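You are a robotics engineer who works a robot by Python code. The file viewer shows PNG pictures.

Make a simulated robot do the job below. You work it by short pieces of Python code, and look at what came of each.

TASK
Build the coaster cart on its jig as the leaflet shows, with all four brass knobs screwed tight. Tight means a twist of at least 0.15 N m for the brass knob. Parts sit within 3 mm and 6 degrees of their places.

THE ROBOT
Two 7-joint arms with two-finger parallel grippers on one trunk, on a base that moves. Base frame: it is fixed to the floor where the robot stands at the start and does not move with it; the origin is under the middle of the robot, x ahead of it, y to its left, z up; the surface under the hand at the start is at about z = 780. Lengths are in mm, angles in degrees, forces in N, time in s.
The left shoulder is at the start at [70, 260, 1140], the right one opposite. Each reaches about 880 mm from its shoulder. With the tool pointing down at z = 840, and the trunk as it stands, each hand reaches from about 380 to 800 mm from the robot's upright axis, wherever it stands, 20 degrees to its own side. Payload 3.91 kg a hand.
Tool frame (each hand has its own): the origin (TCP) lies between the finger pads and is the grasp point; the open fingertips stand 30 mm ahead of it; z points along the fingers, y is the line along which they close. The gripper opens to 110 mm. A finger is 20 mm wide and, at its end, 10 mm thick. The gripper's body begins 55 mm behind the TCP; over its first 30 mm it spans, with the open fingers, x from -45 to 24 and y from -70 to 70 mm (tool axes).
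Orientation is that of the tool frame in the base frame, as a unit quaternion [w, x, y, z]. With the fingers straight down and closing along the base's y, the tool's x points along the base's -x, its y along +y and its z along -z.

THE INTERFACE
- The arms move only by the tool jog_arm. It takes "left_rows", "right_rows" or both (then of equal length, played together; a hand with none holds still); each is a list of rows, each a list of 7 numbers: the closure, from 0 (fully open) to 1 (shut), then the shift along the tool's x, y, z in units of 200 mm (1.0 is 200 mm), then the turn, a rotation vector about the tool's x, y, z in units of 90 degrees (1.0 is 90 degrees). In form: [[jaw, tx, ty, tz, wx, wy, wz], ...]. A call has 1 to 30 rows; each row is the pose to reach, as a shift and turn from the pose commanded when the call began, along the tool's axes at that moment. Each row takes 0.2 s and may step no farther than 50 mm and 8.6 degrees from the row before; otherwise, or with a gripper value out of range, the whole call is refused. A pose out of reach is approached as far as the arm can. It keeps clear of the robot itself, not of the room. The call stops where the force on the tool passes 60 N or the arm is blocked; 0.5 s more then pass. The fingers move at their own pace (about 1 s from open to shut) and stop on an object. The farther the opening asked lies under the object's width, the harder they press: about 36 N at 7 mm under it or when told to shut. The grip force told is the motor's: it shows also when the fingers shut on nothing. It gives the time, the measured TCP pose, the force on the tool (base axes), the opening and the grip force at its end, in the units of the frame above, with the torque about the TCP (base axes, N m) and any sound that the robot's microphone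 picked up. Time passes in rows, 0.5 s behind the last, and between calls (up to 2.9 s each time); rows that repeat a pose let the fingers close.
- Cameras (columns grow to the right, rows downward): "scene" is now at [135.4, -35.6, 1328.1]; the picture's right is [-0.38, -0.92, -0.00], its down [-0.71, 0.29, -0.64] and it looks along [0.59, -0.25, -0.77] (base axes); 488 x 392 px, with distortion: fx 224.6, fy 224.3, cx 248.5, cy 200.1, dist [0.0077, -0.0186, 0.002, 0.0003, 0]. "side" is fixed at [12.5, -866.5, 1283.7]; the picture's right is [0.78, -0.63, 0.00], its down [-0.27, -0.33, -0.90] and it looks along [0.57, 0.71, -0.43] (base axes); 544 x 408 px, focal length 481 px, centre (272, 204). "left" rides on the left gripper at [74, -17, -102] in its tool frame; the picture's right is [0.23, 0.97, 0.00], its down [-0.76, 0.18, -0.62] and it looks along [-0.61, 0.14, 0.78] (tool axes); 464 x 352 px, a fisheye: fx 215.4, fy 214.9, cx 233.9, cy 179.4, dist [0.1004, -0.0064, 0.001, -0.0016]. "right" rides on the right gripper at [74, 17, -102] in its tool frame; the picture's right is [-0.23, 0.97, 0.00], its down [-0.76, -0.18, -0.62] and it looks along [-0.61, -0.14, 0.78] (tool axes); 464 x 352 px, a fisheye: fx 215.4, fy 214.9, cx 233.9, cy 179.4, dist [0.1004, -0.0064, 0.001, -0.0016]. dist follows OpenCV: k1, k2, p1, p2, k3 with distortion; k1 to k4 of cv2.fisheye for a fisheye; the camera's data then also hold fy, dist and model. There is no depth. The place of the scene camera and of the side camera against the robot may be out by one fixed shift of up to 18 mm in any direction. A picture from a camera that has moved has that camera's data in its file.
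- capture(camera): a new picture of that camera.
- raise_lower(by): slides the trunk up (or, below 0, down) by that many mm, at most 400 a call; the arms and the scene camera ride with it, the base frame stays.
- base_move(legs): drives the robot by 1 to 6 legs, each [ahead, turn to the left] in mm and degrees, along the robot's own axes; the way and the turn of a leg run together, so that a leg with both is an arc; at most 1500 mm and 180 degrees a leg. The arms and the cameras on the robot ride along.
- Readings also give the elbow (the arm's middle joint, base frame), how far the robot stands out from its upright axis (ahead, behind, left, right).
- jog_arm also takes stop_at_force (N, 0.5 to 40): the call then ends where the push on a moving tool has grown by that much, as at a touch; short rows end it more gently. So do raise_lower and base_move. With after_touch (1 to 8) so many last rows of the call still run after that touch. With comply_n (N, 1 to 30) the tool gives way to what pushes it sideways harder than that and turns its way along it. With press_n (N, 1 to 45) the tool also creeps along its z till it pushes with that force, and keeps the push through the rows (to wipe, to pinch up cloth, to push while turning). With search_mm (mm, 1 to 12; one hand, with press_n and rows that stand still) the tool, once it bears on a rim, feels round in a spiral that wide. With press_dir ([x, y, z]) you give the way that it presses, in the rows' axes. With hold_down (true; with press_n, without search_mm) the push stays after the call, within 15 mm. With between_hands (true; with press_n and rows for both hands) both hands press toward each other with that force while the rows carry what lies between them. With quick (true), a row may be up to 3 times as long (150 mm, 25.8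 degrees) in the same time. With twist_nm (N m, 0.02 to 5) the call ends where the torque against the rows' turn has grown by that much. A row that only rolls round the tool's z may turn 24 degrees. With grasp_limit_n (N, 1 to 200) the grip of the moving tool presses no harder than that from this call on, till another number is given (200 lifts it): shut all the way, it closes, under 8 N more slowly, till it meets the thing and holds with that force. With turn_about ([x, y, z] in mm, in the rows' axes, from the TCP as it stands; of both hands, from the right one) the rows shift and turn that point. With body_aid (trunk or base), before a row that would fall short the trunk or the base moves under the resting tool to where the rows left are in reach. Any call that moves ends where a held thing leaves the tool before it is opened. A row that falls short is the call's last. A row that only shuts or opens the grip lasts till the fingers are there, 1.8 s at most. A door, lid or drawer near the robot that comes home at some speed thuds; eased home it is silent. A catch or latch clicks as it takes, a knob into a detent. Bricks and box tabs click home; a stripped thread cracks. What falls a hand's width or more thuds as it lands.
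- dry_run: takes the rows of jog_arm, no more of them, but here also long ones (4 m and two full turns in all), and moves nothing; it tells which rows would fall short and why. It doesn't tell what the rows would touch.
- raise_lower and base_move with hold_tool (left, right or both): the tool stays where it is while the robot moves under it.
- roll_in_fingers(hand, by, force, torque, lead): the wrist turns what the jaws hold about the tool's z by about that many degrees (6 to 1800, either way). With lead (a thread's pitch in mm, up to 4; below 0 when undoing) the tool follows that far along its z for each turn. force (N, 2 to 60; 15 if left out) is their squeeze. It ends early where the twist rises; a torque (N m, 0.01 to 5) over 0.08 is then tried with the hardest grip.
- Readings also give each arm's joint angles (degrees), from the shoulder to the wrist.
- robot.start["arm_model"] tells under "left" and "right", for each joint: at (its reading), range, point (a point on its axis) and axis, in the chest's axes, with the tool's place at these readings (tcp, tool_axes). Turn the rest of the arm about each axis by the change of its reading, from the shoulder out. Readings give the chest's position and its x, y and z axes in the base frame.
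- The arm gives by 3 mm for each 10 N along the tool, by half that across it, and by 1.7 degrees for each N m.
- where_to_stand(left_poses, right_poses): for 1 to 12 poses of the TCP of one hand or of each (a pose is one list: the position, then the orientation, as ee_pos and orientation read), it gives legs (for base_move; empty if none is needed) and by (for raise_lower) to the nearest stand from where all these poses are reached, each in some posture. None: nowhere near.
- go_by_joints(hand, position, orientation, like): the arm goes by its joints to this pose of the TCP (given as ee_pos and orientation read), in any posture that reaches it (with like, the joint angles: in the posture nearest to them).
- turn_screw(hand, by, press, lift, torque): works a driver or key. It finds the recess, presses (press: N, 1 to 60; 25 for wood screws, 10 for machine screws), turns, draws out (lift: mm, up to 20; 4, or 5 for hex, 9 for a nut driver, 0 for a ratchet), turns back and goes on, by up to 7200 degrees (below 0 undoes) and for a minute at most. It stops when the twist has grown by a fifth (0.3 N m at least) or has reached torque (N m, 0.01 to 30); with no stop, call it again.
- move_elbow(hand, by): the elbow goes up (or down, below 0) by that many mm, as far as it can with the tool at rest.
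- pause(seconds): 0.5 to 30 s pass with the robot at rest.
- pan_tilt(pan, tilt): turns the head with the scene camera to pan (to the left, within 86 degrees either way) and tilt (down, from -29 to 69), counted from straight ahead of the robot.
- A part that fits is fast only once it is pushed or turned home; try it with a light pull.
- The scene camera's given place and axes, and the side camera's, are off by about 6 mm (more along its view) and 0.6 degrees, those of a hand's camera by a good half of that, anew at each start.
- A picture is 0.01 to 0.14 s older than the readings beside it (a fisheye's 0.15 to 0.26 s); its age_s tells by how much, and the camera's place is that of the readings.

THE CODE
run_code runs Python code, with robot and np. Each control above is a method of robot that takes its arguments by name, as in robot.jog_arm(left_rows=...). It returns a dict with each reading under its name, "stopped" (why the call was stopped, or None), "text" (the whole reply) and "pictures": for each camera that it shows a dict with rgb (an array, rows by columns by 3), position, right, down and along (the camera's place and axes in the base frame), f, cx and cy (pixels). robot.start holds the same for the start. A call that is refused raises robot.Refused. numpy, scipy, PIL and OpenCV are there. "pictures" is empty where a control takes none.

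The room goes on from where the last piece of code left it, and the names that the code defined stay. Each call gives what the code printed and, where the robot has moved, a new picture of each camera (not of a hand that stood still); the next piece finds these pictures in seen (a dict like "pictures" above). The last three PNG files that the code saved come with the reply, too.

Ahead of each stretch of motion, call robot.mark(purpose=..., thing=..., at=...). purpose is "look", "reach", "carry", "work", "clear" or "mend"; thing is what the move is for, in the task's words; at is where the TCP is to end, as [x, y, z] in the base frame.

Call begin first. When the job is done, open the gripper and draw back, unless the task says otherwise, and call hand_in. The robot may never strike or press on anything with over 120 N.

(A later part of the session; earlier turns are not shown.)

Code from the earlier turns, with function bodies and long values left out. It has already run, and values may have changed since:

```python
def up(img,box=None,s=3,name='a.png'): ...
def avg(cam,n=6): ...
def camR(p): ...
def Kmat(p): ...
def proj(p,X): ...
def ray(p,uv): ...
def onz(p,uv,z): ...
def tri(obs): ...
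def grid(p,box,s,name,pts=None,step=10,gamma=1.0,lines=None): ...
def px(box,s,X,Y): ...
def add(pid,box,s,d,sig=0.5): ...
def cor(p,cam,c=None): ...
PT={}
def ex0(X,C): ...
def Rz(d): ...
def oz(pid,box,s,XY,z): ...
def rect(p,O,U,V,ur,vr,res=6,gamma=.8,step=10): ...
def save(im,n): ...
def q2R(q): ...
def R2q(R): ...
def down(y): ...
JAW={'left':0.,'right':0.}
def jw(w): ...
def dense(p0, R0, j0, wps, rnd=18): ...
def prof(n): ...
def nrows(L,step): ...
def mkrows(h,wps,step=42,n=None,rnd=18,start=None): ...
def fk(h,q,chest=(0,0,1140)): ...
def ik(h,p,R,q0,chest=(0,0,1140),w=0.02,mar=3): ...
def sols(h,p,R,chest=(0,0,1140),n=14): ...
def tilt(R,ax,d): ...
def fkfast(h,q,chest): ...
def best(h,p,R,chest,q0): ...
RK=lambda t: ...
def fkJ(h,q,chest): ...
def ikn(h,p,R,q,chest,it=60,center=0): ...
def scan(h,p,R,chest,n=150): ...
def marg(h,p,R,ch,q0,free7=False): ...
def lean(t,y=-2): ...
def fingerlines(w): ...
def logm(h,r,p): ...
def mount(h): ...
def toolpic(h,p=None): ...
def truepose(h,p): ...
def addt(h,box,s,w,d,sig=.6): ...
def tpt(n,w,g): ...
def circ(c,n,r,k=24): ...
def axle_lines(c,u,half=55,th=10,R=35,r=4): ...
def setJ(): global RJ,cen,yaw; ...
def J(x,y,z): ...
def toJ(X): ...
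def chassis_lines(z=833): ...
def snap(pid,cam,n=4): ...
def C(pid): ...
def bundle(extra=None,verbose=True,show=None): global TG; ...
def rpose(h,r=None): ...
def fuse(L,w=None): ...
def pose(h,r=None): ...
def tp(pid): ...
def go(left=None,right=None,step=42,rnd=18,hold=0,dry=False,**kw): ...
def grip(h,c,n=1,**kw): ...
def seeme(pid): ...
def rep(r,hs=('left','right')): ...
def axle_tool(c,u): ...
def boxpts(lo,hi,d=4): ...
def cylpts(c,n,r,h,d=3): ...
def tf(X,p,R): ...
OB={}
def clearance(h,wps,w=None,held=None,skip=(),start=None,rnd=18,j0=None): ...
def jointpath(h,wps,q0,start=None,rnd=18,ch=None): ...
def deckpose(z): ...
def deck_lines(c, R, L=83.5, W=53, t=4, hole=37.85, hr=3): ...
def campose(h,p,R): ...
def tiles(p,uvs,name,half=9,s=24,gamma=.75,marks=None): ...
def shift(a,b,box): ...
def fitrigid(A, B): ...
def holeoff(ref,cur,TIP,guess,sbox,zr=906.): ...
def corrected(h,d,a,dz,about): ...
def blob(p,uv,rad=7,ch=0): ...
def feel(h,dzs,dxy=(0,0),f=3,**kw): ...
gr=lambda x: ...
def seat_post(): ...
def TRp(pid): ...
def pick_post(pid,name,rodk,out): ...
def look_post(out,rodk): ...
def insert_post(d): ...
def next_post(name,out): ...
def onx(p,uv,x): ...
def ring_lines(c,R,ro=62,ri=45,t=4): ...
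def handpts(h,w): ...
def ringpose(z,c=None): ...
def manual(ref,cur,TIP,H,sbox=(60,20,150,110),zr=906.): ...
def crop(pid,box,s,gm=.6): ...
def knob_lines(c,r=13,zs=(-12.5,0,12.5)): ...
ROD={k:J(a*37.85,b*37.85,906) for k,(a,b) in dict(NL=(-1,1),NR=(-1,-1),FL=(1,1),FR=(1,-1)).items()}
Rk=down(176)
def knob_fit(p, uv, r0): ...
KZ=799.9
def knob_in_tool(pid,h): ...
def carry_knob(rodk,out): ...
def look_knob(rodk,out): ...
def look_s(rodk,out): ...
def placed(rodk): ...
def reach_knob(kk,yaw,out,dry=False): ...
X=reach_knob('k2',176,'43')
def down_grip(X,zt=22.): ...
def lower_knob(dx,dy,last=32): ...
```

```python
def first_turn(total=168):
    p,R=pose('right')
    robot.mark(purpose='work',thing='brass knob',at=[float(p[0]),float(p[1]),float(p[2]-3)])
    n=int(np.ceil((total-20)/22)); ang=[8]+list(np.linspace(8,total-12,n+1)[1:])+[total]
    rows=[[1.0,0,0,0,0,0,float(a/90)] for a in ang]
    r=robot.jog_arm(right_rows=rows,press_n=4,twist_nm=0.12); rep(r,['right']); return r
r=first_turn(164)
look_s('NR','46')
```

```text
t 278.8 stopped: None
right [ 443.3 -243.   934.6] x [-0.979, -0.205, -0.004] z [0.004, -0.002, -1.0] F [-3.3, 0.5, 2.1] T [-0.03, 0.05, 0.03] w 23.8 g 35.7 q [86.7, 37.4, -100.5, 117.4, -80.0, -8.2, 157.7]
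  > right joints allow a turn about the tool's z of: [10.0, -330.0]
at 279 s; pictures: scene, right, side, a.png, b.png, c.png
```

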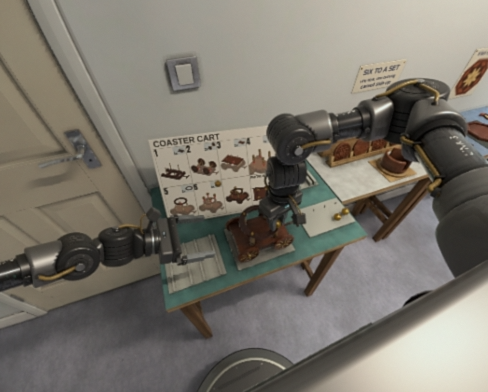

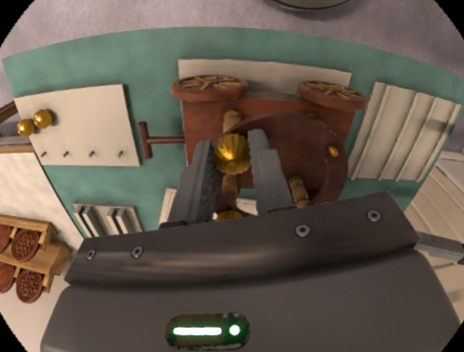

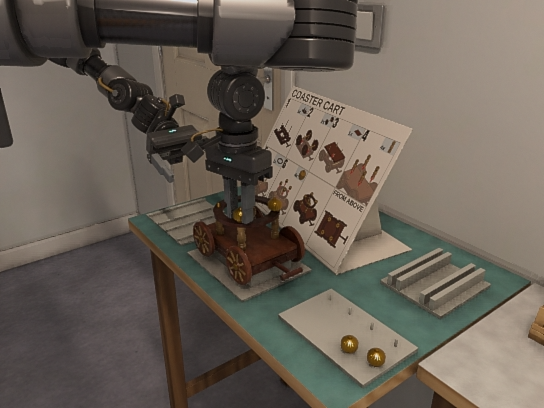

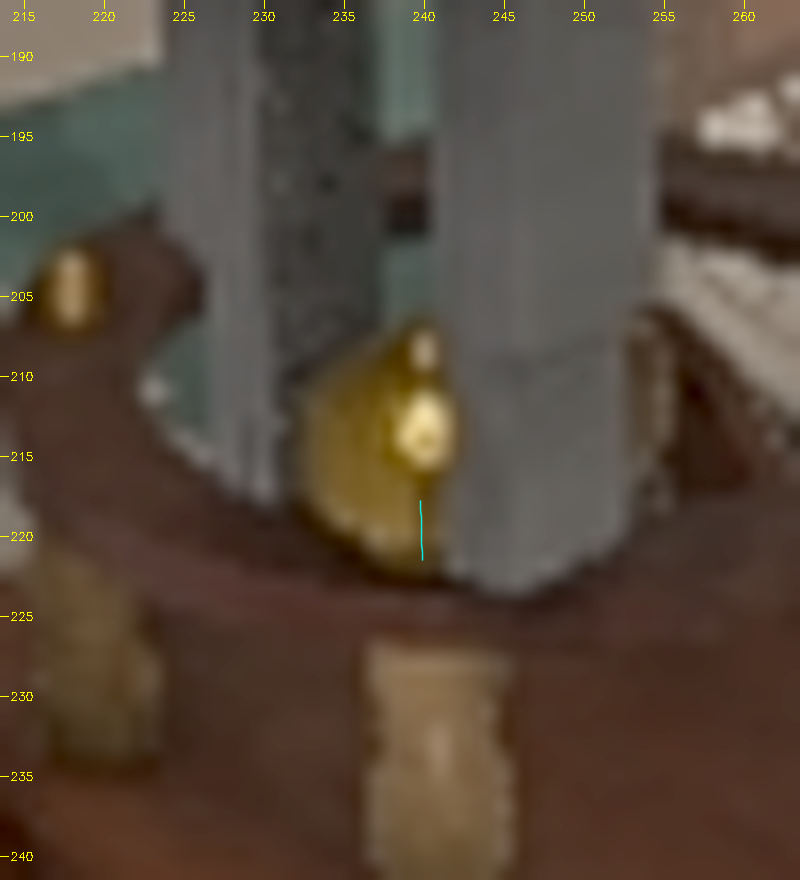

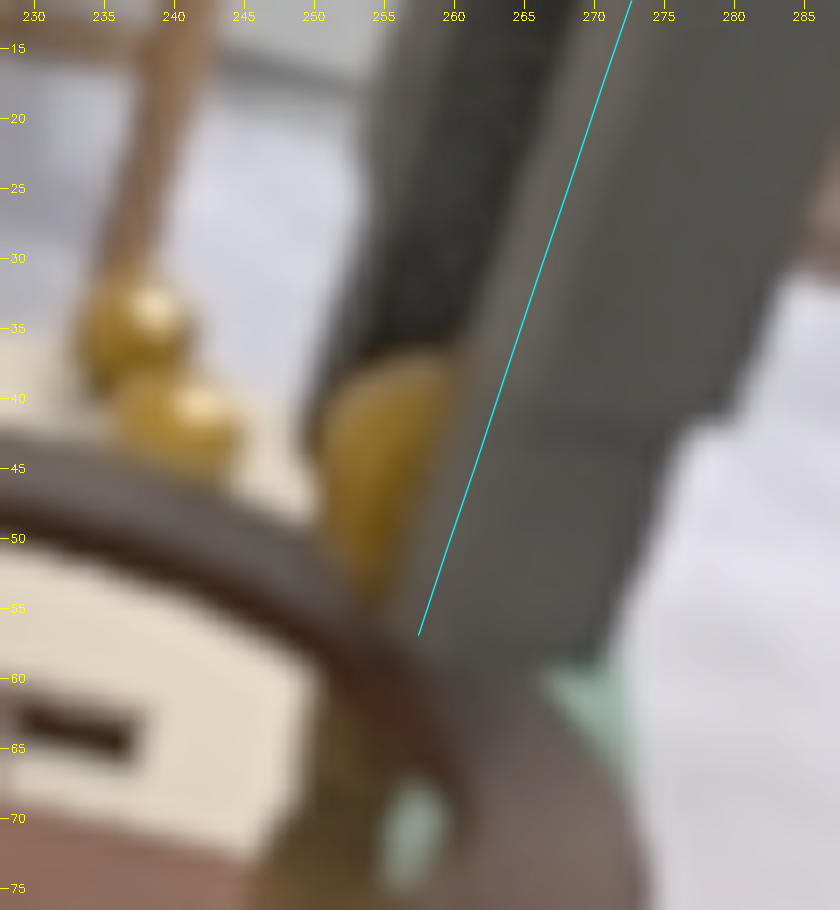

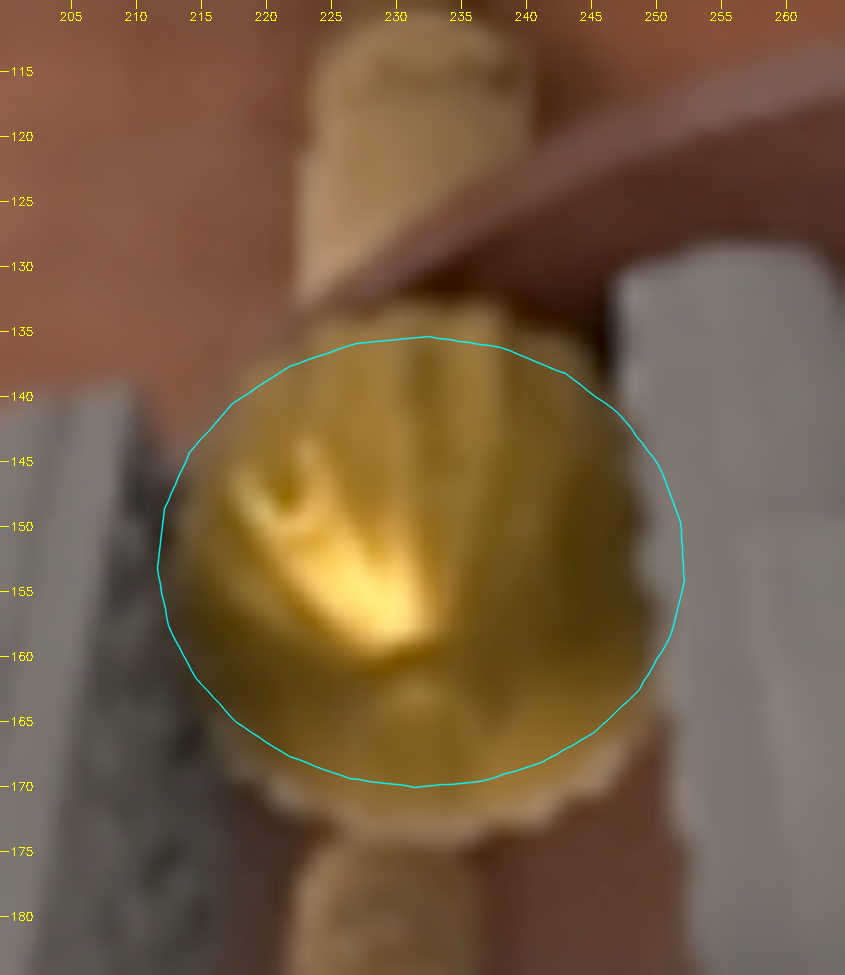

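```python
def screw():
    r=robot.roll_in_fingers(hand='right',by=1800,force=15,torque=0.25,lead=0.8); rep(r,['right'])
    print([l for l in r['text'].split('\n') if 'sound' in l or 'heard' in l]); JAW['right']=jw(r['right_gripper_width']); return r
r=screw()
look_s('NR','47')
```

```text
t 345.1 stopped: None
right [ 443.8 -242.7  931.9] x [-0.931, -0.365, -0.002] z [0.005, -0.007, -1.0] F [-0.7, 0.5, 0.5] T [0.02, 0.01, -0.01] w 38.7 g 0.1 q [82.5, 37.4, -94.8, 116.9, -84.7, -10.0, 148.0]
  > fingers rolled: 1070.0
  > strokes: 7
[]
at 345 s; pictures: scene, right, side, a.png, b.png, c.png
```

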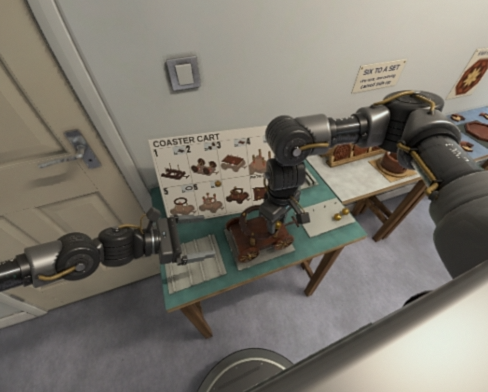

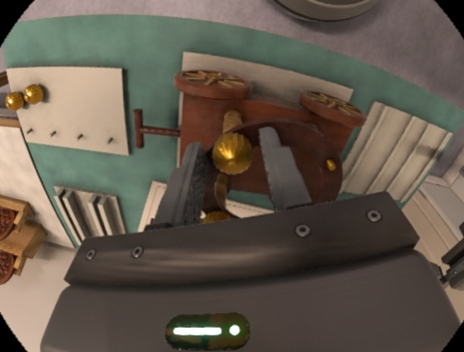

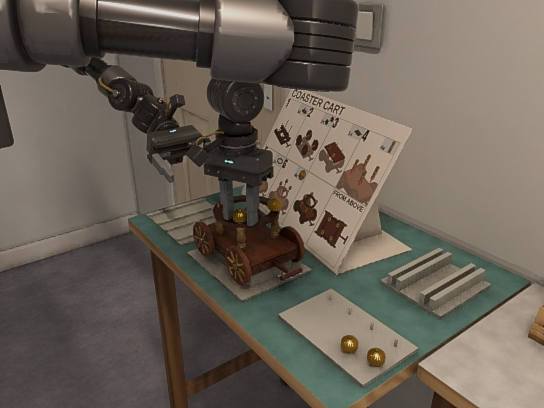

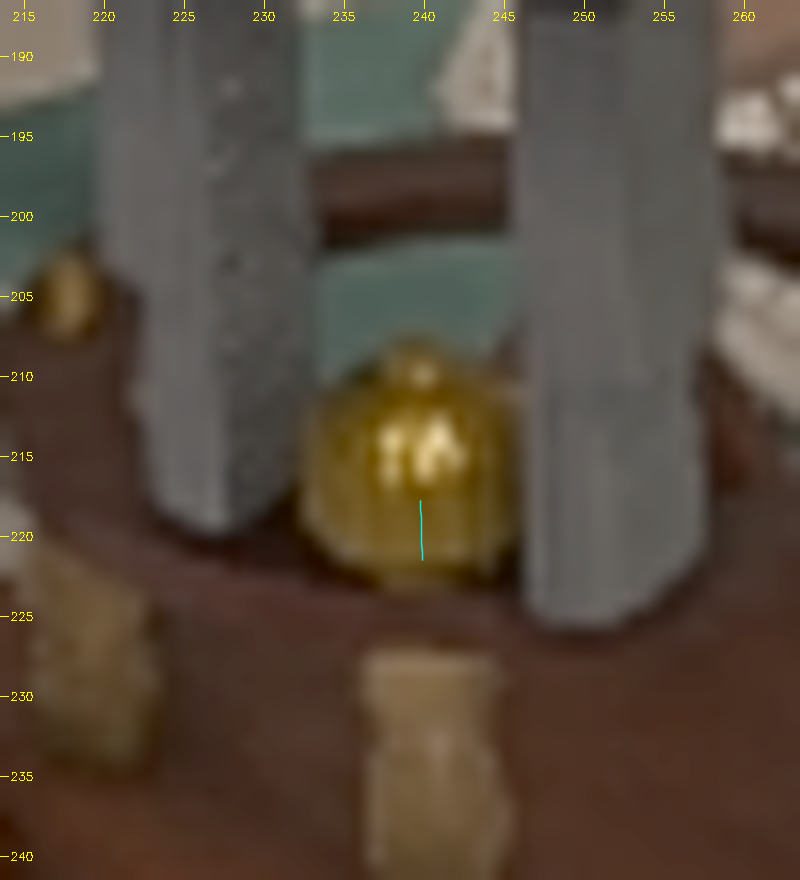

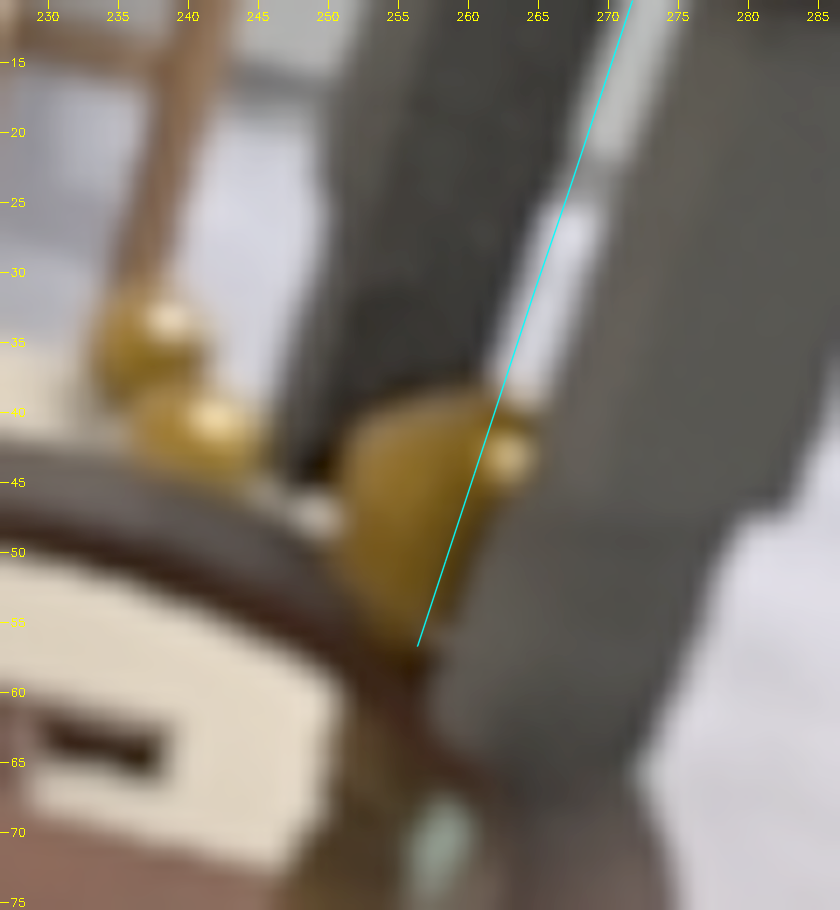

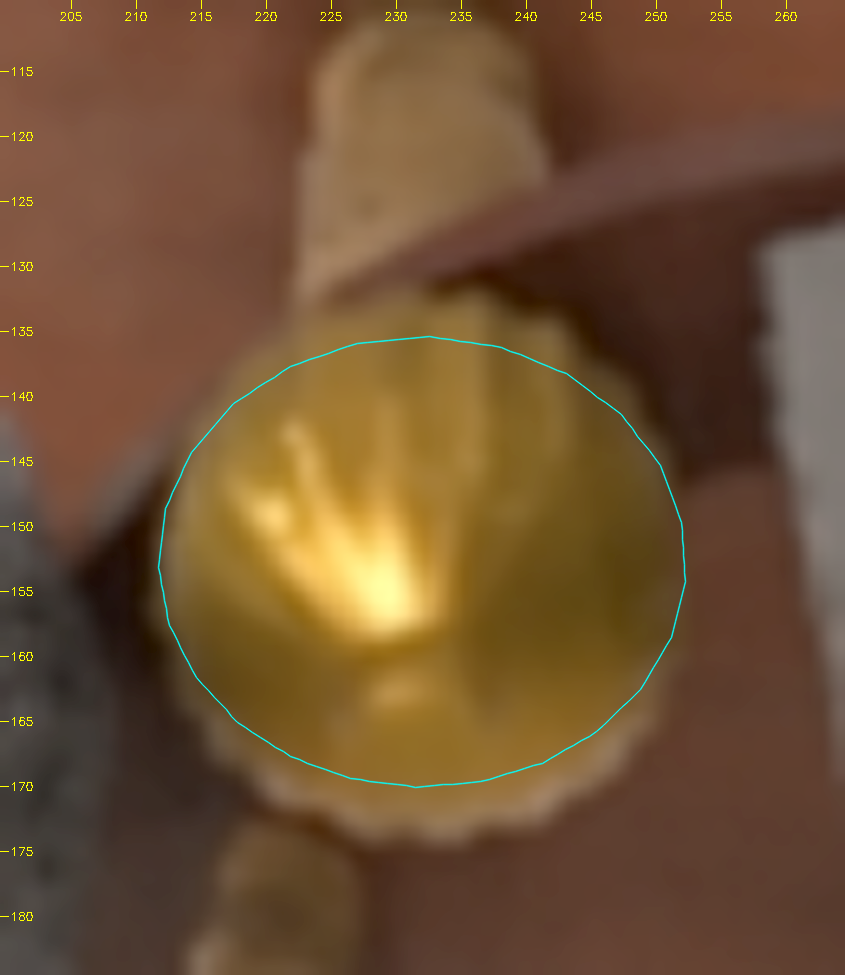

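```python
def screw(by=1800):
    r=robot.roll_in_fingers(hand='right',by=by,force=15,torque=0.25,lead=0.8); rep(r,['right'])
    print([l for l in r['text'].split('\n') if 'sound' in l or 'heard' in l]); JAW['right']=jw(r['right_gripper_width']); return r
r=screw(900)
look_s('NR','48')
```

```text
t 388.1 stopped: the twist at the wrist rose to the torque asked for
right [ 443.6 -242.7  930.3] x [0.975, 0.223, 0.008] z [0.008, -0.001, -1.0] F [0.2, -0.8, -1.2] T [0.0, 0.02, -0.01] w 37.9 g 0.2 q [83.1, 37.7, -96.1, 117.0, -83.1, -10.0, -23.7]
  > fingers rolled: 370.0
  > strokes: 5
  > stopped: the twist at the wrist rose to the torque asked for
[]
at 388 s; pictures: scene, right, side, a.png, b.png, c.png
```

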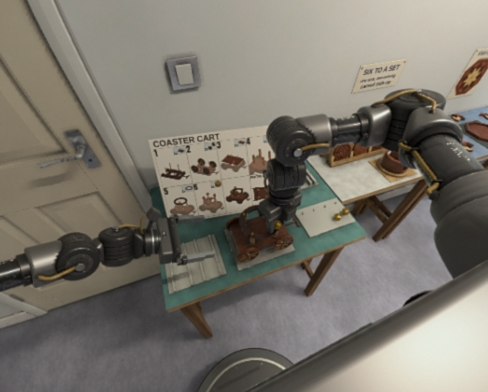

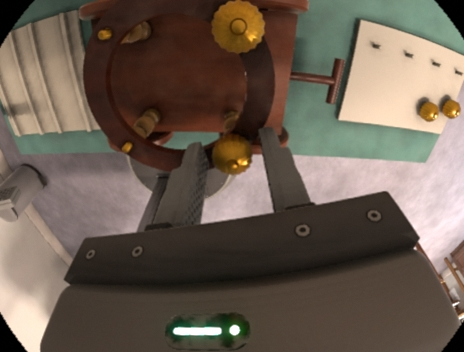

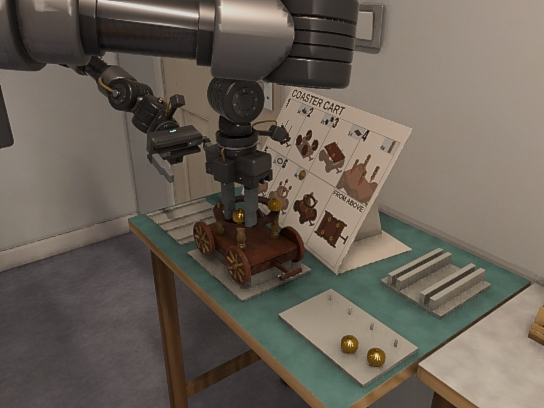

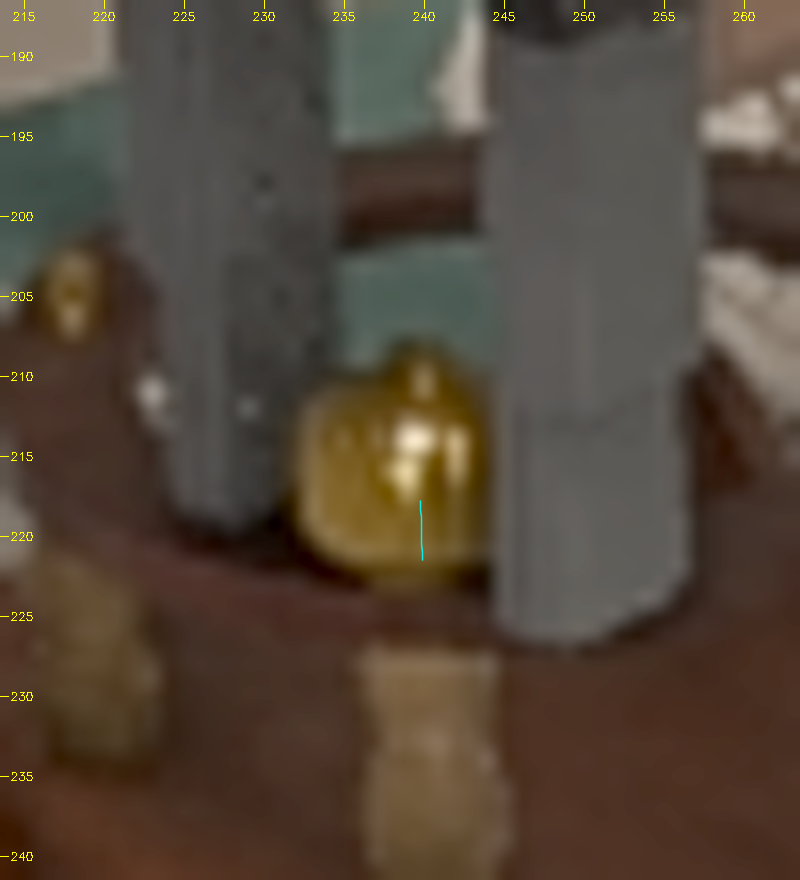

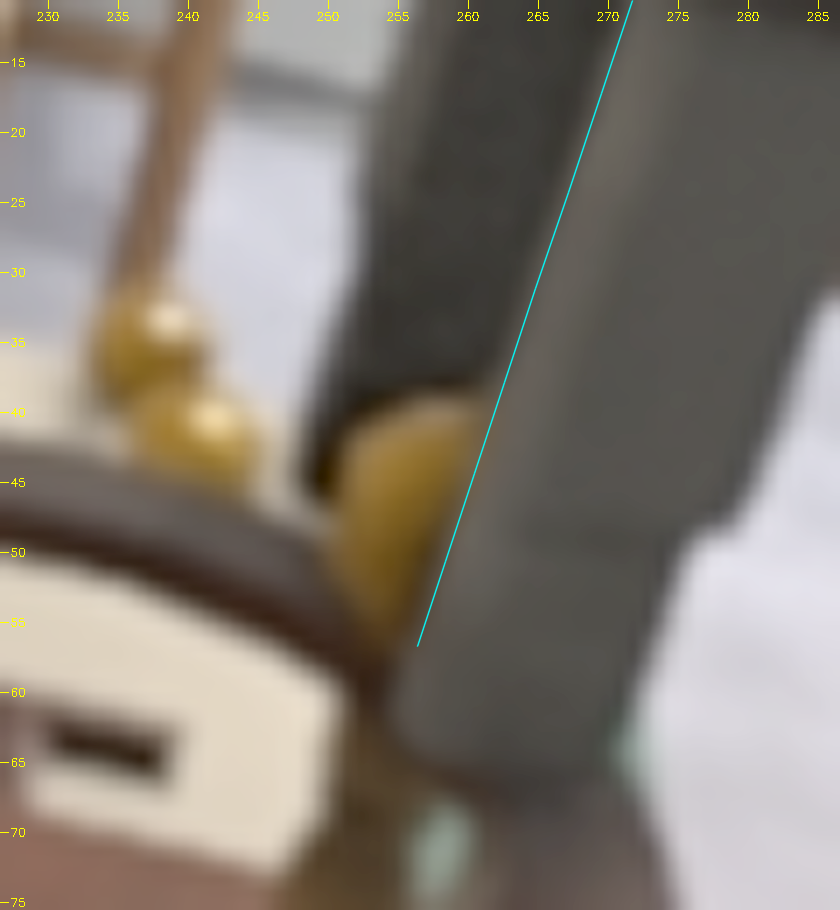

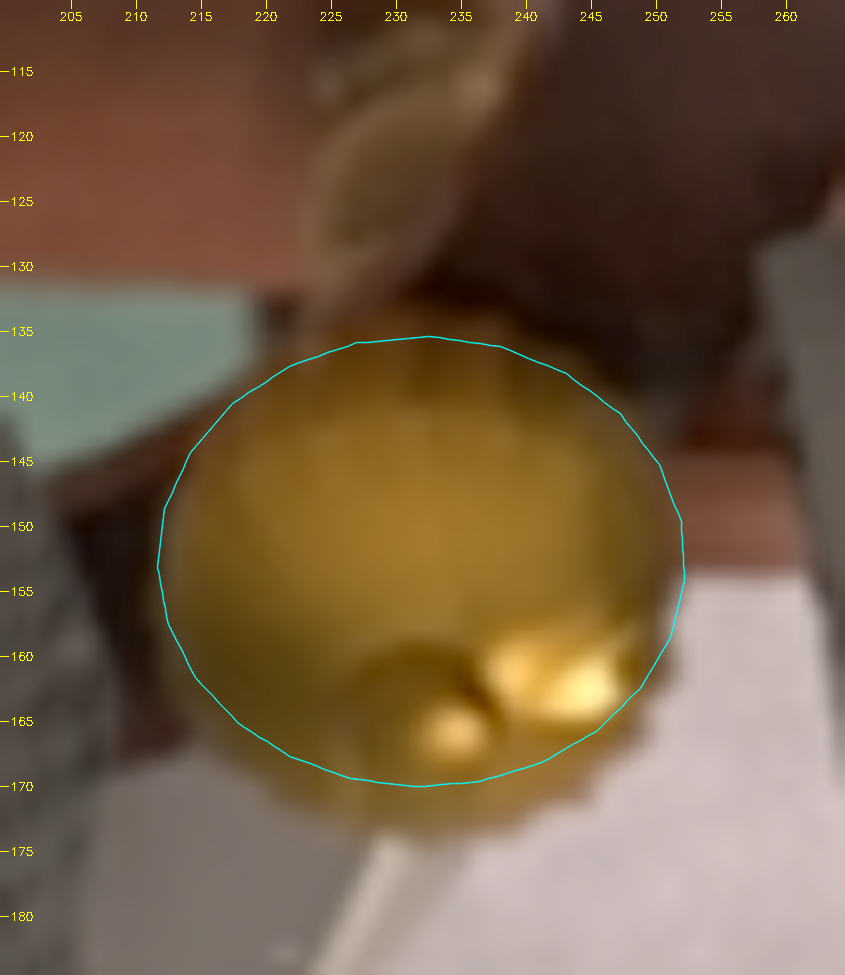

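```python
placed('NR')
OB['knobs']=cylpts(PT['k4'],[0,0,1],13.4,26)
k=PT['k3']
clearance('right',[(k+[0,0,22],down(138),jw(38))],start=(k+[0,0,62],down(138)),j0=jw(40))
X=reach_knob('k3',138,'49')
print(pose('right')[0], rpose('right')[0])
```

```text
{'hand-knobs': (12.2, 0.45), 'hand-table': (12.4, 1.0)}
{'hand-rods': (15.2, 0.0), 'hand-wheels': (38.9, 0.0), 'hand-posts': (13.9, 0.0), 'hand-ring': (1.7, 0.0), 'hand-placed': (4.6, 0.0), 'hand-knobs': (22.6, 1.0)}
t 392.1 stopped: None
right [ 449.3 -508.4  862.4] x [0.742, -0.67, -0.001] z [0.001, 0.002, -1.0] F [-0.2, 0.1, 0.5] T [0.02, -0.02, 0.01] w 39.8 g 0.0 q [89.0, 62.8, -121.3, 92.9, -57.7, -2.0, -18.2]
  > right joints allow a turn about the tool's z of: [190.0, -160.0]
knob px [229.48 127.86] 15.75 72 tool [ 0.15 -2.28 62.4 ]
[ 449.61 -508.03  862.3 ] [ 449.3 -508.4  862.4]
at 392 s; pictures: scene, right, side, a.png
```

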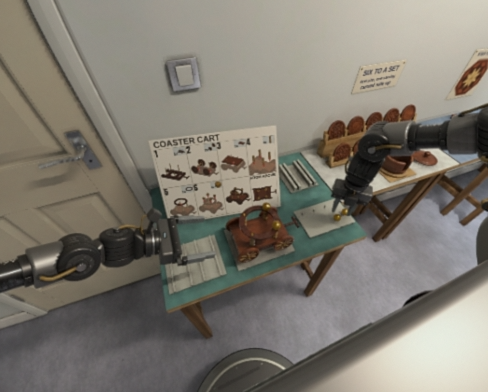

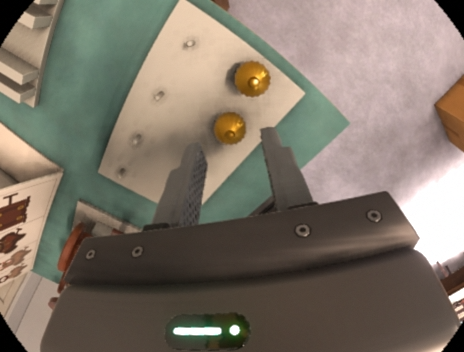

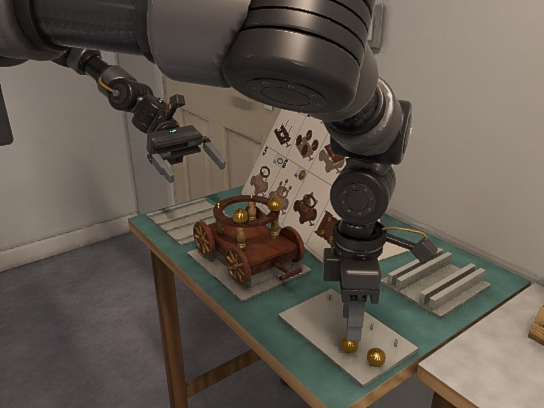

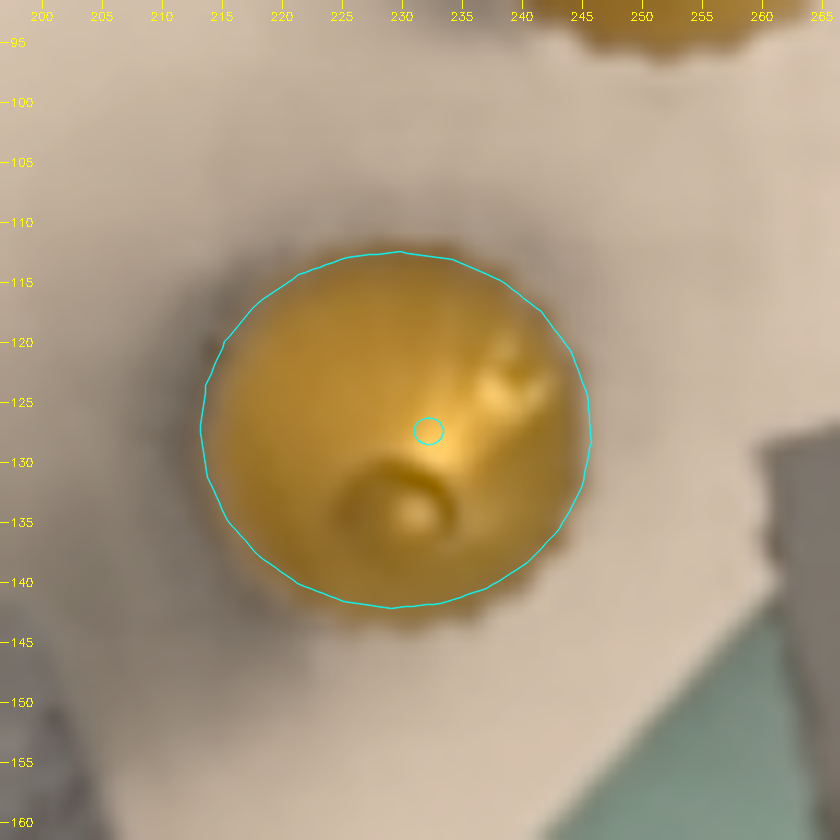

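```python
def carry_knob(rodk,out):
    r=grip('right',1.0); assert 22<r['right_gripper_width']<30
    p,R=pose('right'); rod=ROD[rodk]; hov=np.r_[rod[:2],963.]
    robot.mark(purpose='carry',thing='brass knob',at=[float(rod[0]),float(rod[1]),935.])
    mid=p+(hov-p)*.55; mid[2]=982; mid[0]=max(mid[0],450)
    wr=[(p+[0,0,100],),(mid,Rk),(hov+[0,-18,16],),(hov,)]
    clearance('right',wr,26,cylpts([0,0,22],[0,0,1],13.4,25),skip=('knobs',))
    go(right=wr,hold=3)
    look_knob(rodk,out)
down_grip(X-[0.3,0,0],22.5)
carry_knob('FL','50')
print(pose('right')[0], rpose('right')[0], ROD['FL'])
```

```text
t 393.3 stopped: None
right [ 450.8 -505.4  822.2] x [0.742, -0.67, -0.003] z [-0.001, 0.003, -1.0] F [0.3, 0.4, 0.0] T [-0.03, 0.04, 0.03] w 37.9 g 0.0 q [83.0, 60.0, -121.3, 88.4, -52.6, -2.4, -19.3]
  > right joints allow a turn about the tool's z of: [200.0, -160.0]
t 394.1 stopped: None
right [ 451.  -506.3  822. ] x [0.742, -0.67, -0.003] z [-0.001, 0.003, -1.0] F [-0.2, 0.4, 1.0] T [0.0, -0.03, 0.0] w 23.3 g 35.9 q [83.1, 60.0, -121.2, 88.3, -52.6, -2.4, -19.4]
  > right joints allow a turn about the tool's z of: [200.0, -160.0]
{'hand-table': (12.7, 0.0), 'held-table': (8.3, 0.0), 'hand-placed': (24.2, 0.91), 'held-placed': (20.5, 0.88), 'held-rods': (23.5, 1.0), 'hand-rods': (29.7, 1.0), 'held-ring': (30.0, 1.0), 'hand-ring': (34.5, 1.0), 'held-posts': (37.0, 1.0), 'hand-posts': (41.9, 1.0)}
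t 397.8 stopped: None
right [ 523. -169.  961.] x [0.997, -0.074, 0.0] z [-0.0, -0.002, -1.0] F [-0.7, 1.2, -1.1] T [0.01, 0.01, 0.01] w 23.3 g 36.1 q [97.1, 21.4, -111.7, 98.5, -70.3, 3.7, -9.2]
  > right joints allow a turn about the tool's z of: [180.0, -170.0]
knob px [230.97 150.64] 18.86 54 tool [ 2.35 -0.05 21.  ]
rod depth 55.35658103752735 px [[232.14 131.13]]
[ 522.77 -170.22  961.36] [ 523. -169.  961.] [ 522.18 -169.91  906.  ]
at 398 s; pictures: scene, right, side, a.png, b.png
```

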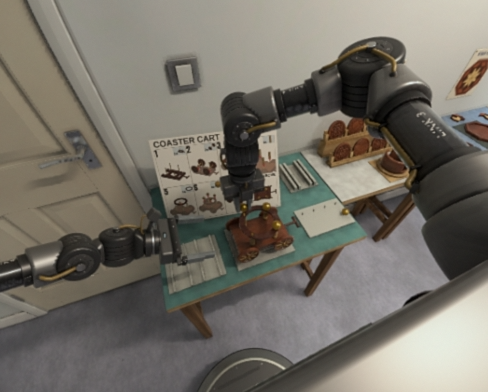

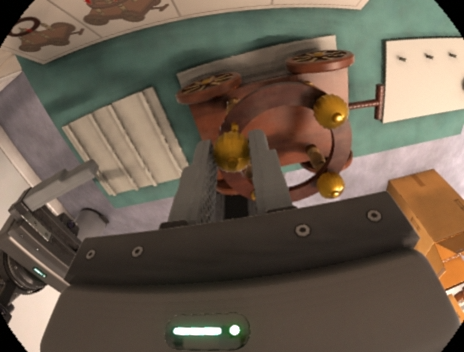

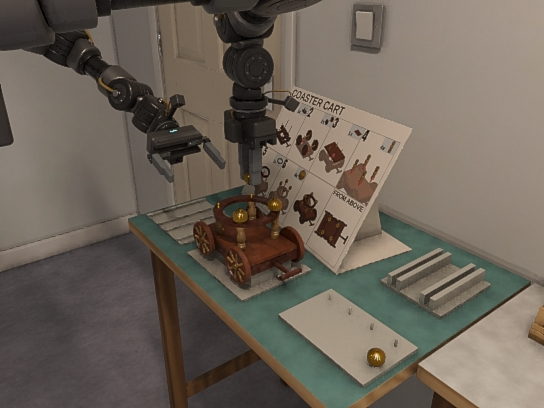

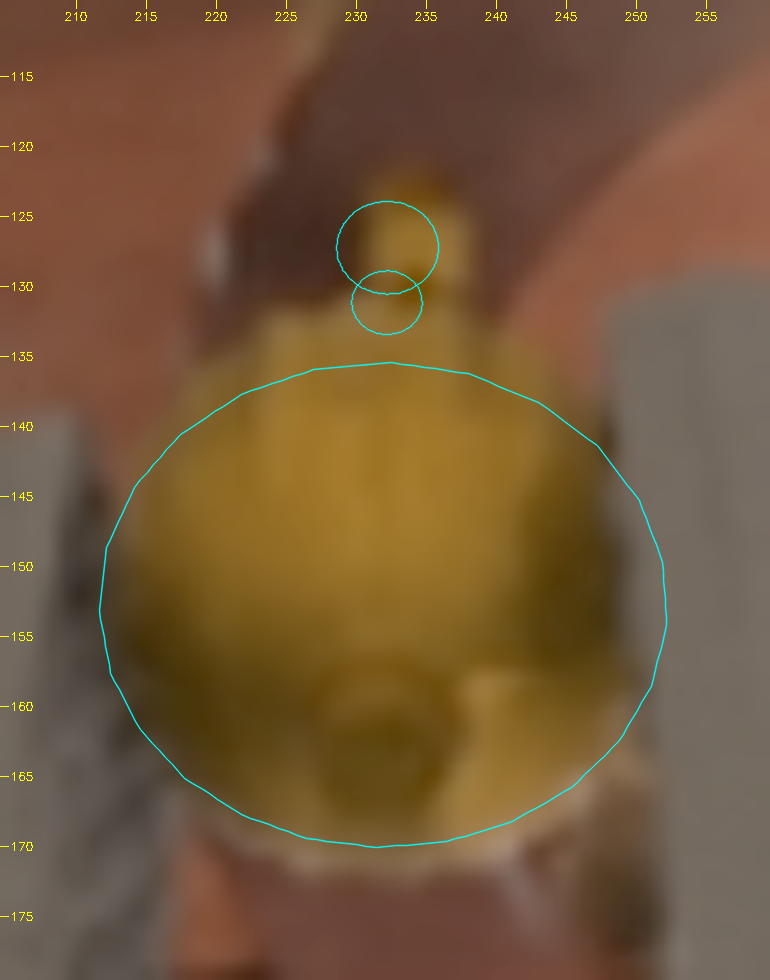

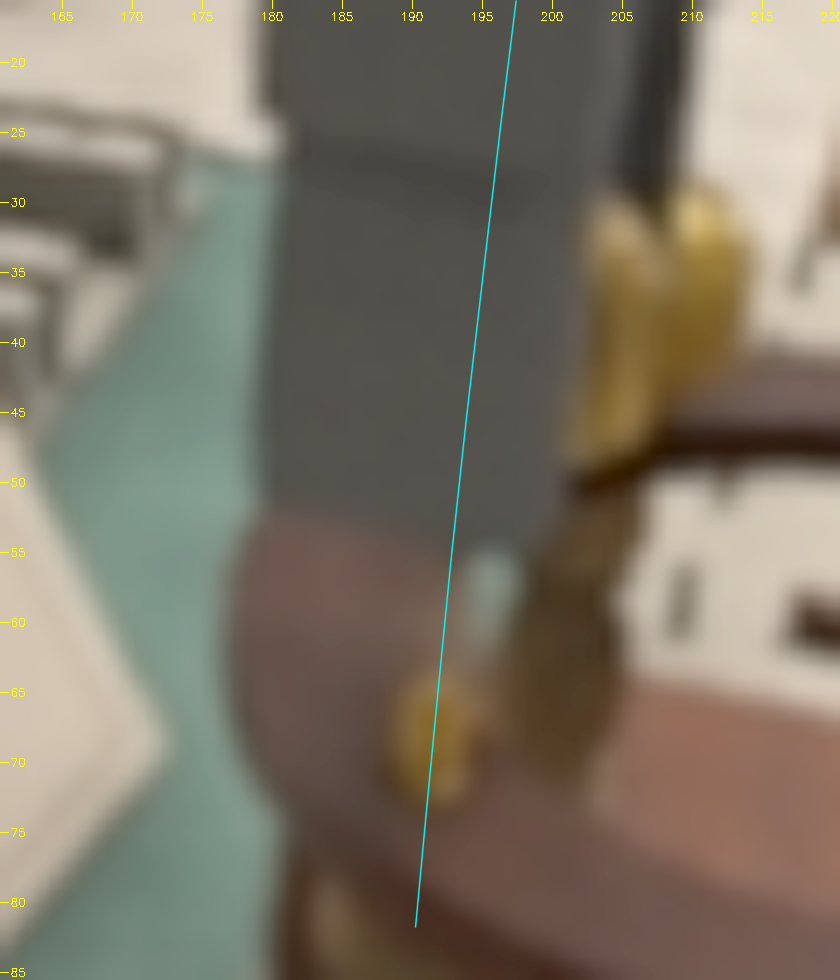

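```python
def ov(pid,rodk,zc,name,dx=0):
    c=C(pid); rod=ROD[rodk]; ctr=np.r_[rod[0]+dx,rod[1],zc]; u_,v_=proj(c,ctr)[0].astype(int)
    d=ctr-c['position']; d/=np.linalg.norm(d)
    grid(c,(u_-25,max(0,v_-20),u_+25,v_+45),14,name,gamma=.7,step=5,lines=[circ(ctr,d,13.4),[rod+[2,0,0],rod+[2,0,-7.5],rod+[-2,0,-7.5],rod+[-2,0,0],rod+[2,0,0]]])
ov('L50','FL',961.4-22,'a.png'); ov('L44','NR',962.5-22,'b.png'); ov('L37','FR',962-21,'c.png')
T=TRp('R50')
for uv,h in (((234.3,125.3),62.9),((233.3,128.6),64.0)): print(onz(T,uv,h))
```

```text
[[ 1.26  2.08 62.9 ]]
[[-1.94  0.48 64.  ]]
at 398 s; pictures: a.png, b.png, c.png
```

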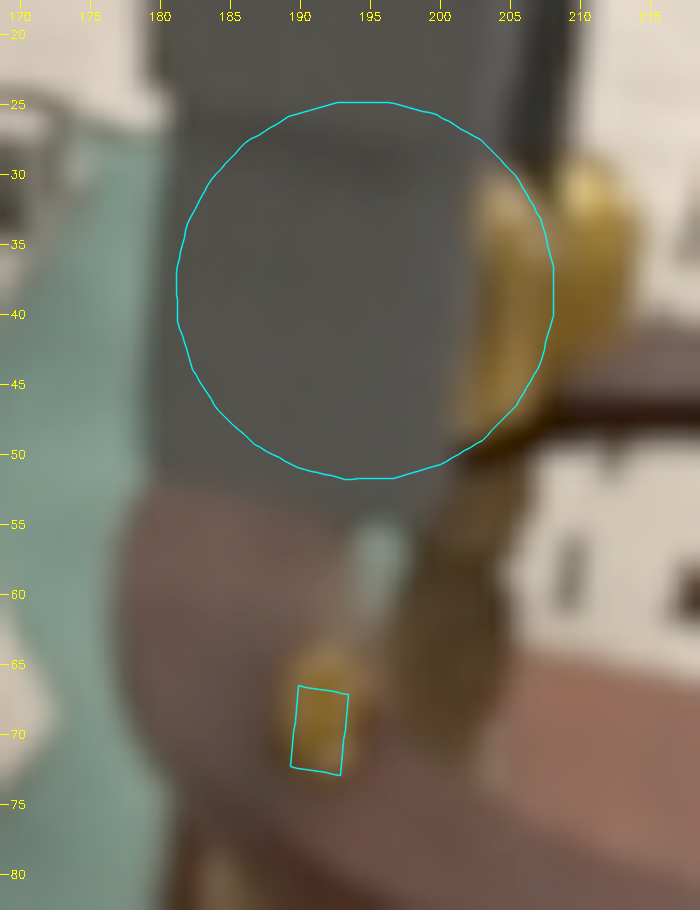

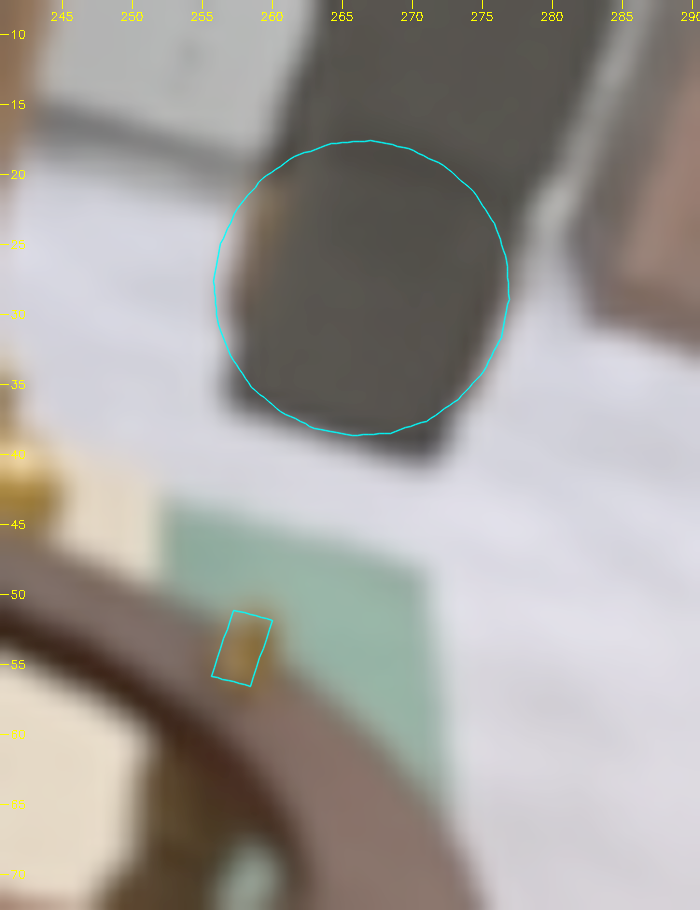

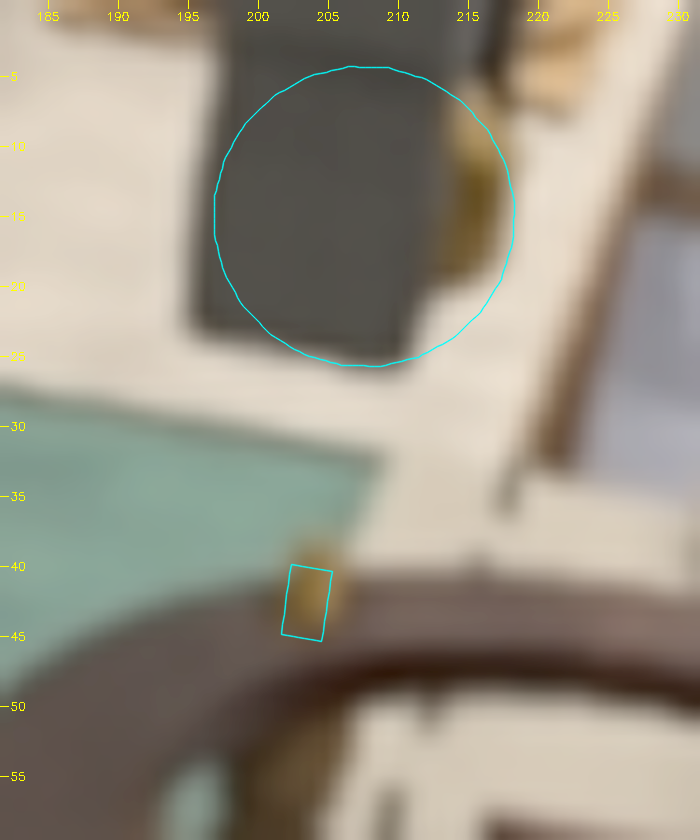

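```python
r=lower_knob(1.0,-2.2,last=31.2)
look_s('FL','51')
```

```text
t 399.7 stopped: stopped in row 7 (right hand): the force on the tool changed by as much as was asked; the commanded pose now lies on the row's line, as far along as the tool got
right [ 522.3 -170.9  940.8] x [0.997, -0.074, 0.0] z [-0.0, -0.002, -1.0] F [0.4, 0.9, -0.3] T [-0.01, 0.0, 0.01] w 23.3 g 35.8 q [94.8, 21.3, -112.5, 97.0, -69.0, 1.9, -10.6]
  > right joints allow a turn about the tool's z of: [180.0, -170.0]
  > stopped in row 7 (right hand): the force on the tool changed by as much as was asked; the commanded pose now lies on the row's line, as far along as the tool got
at 400 s; pictures: scene, right, side, a.png, b.png, c.png
```

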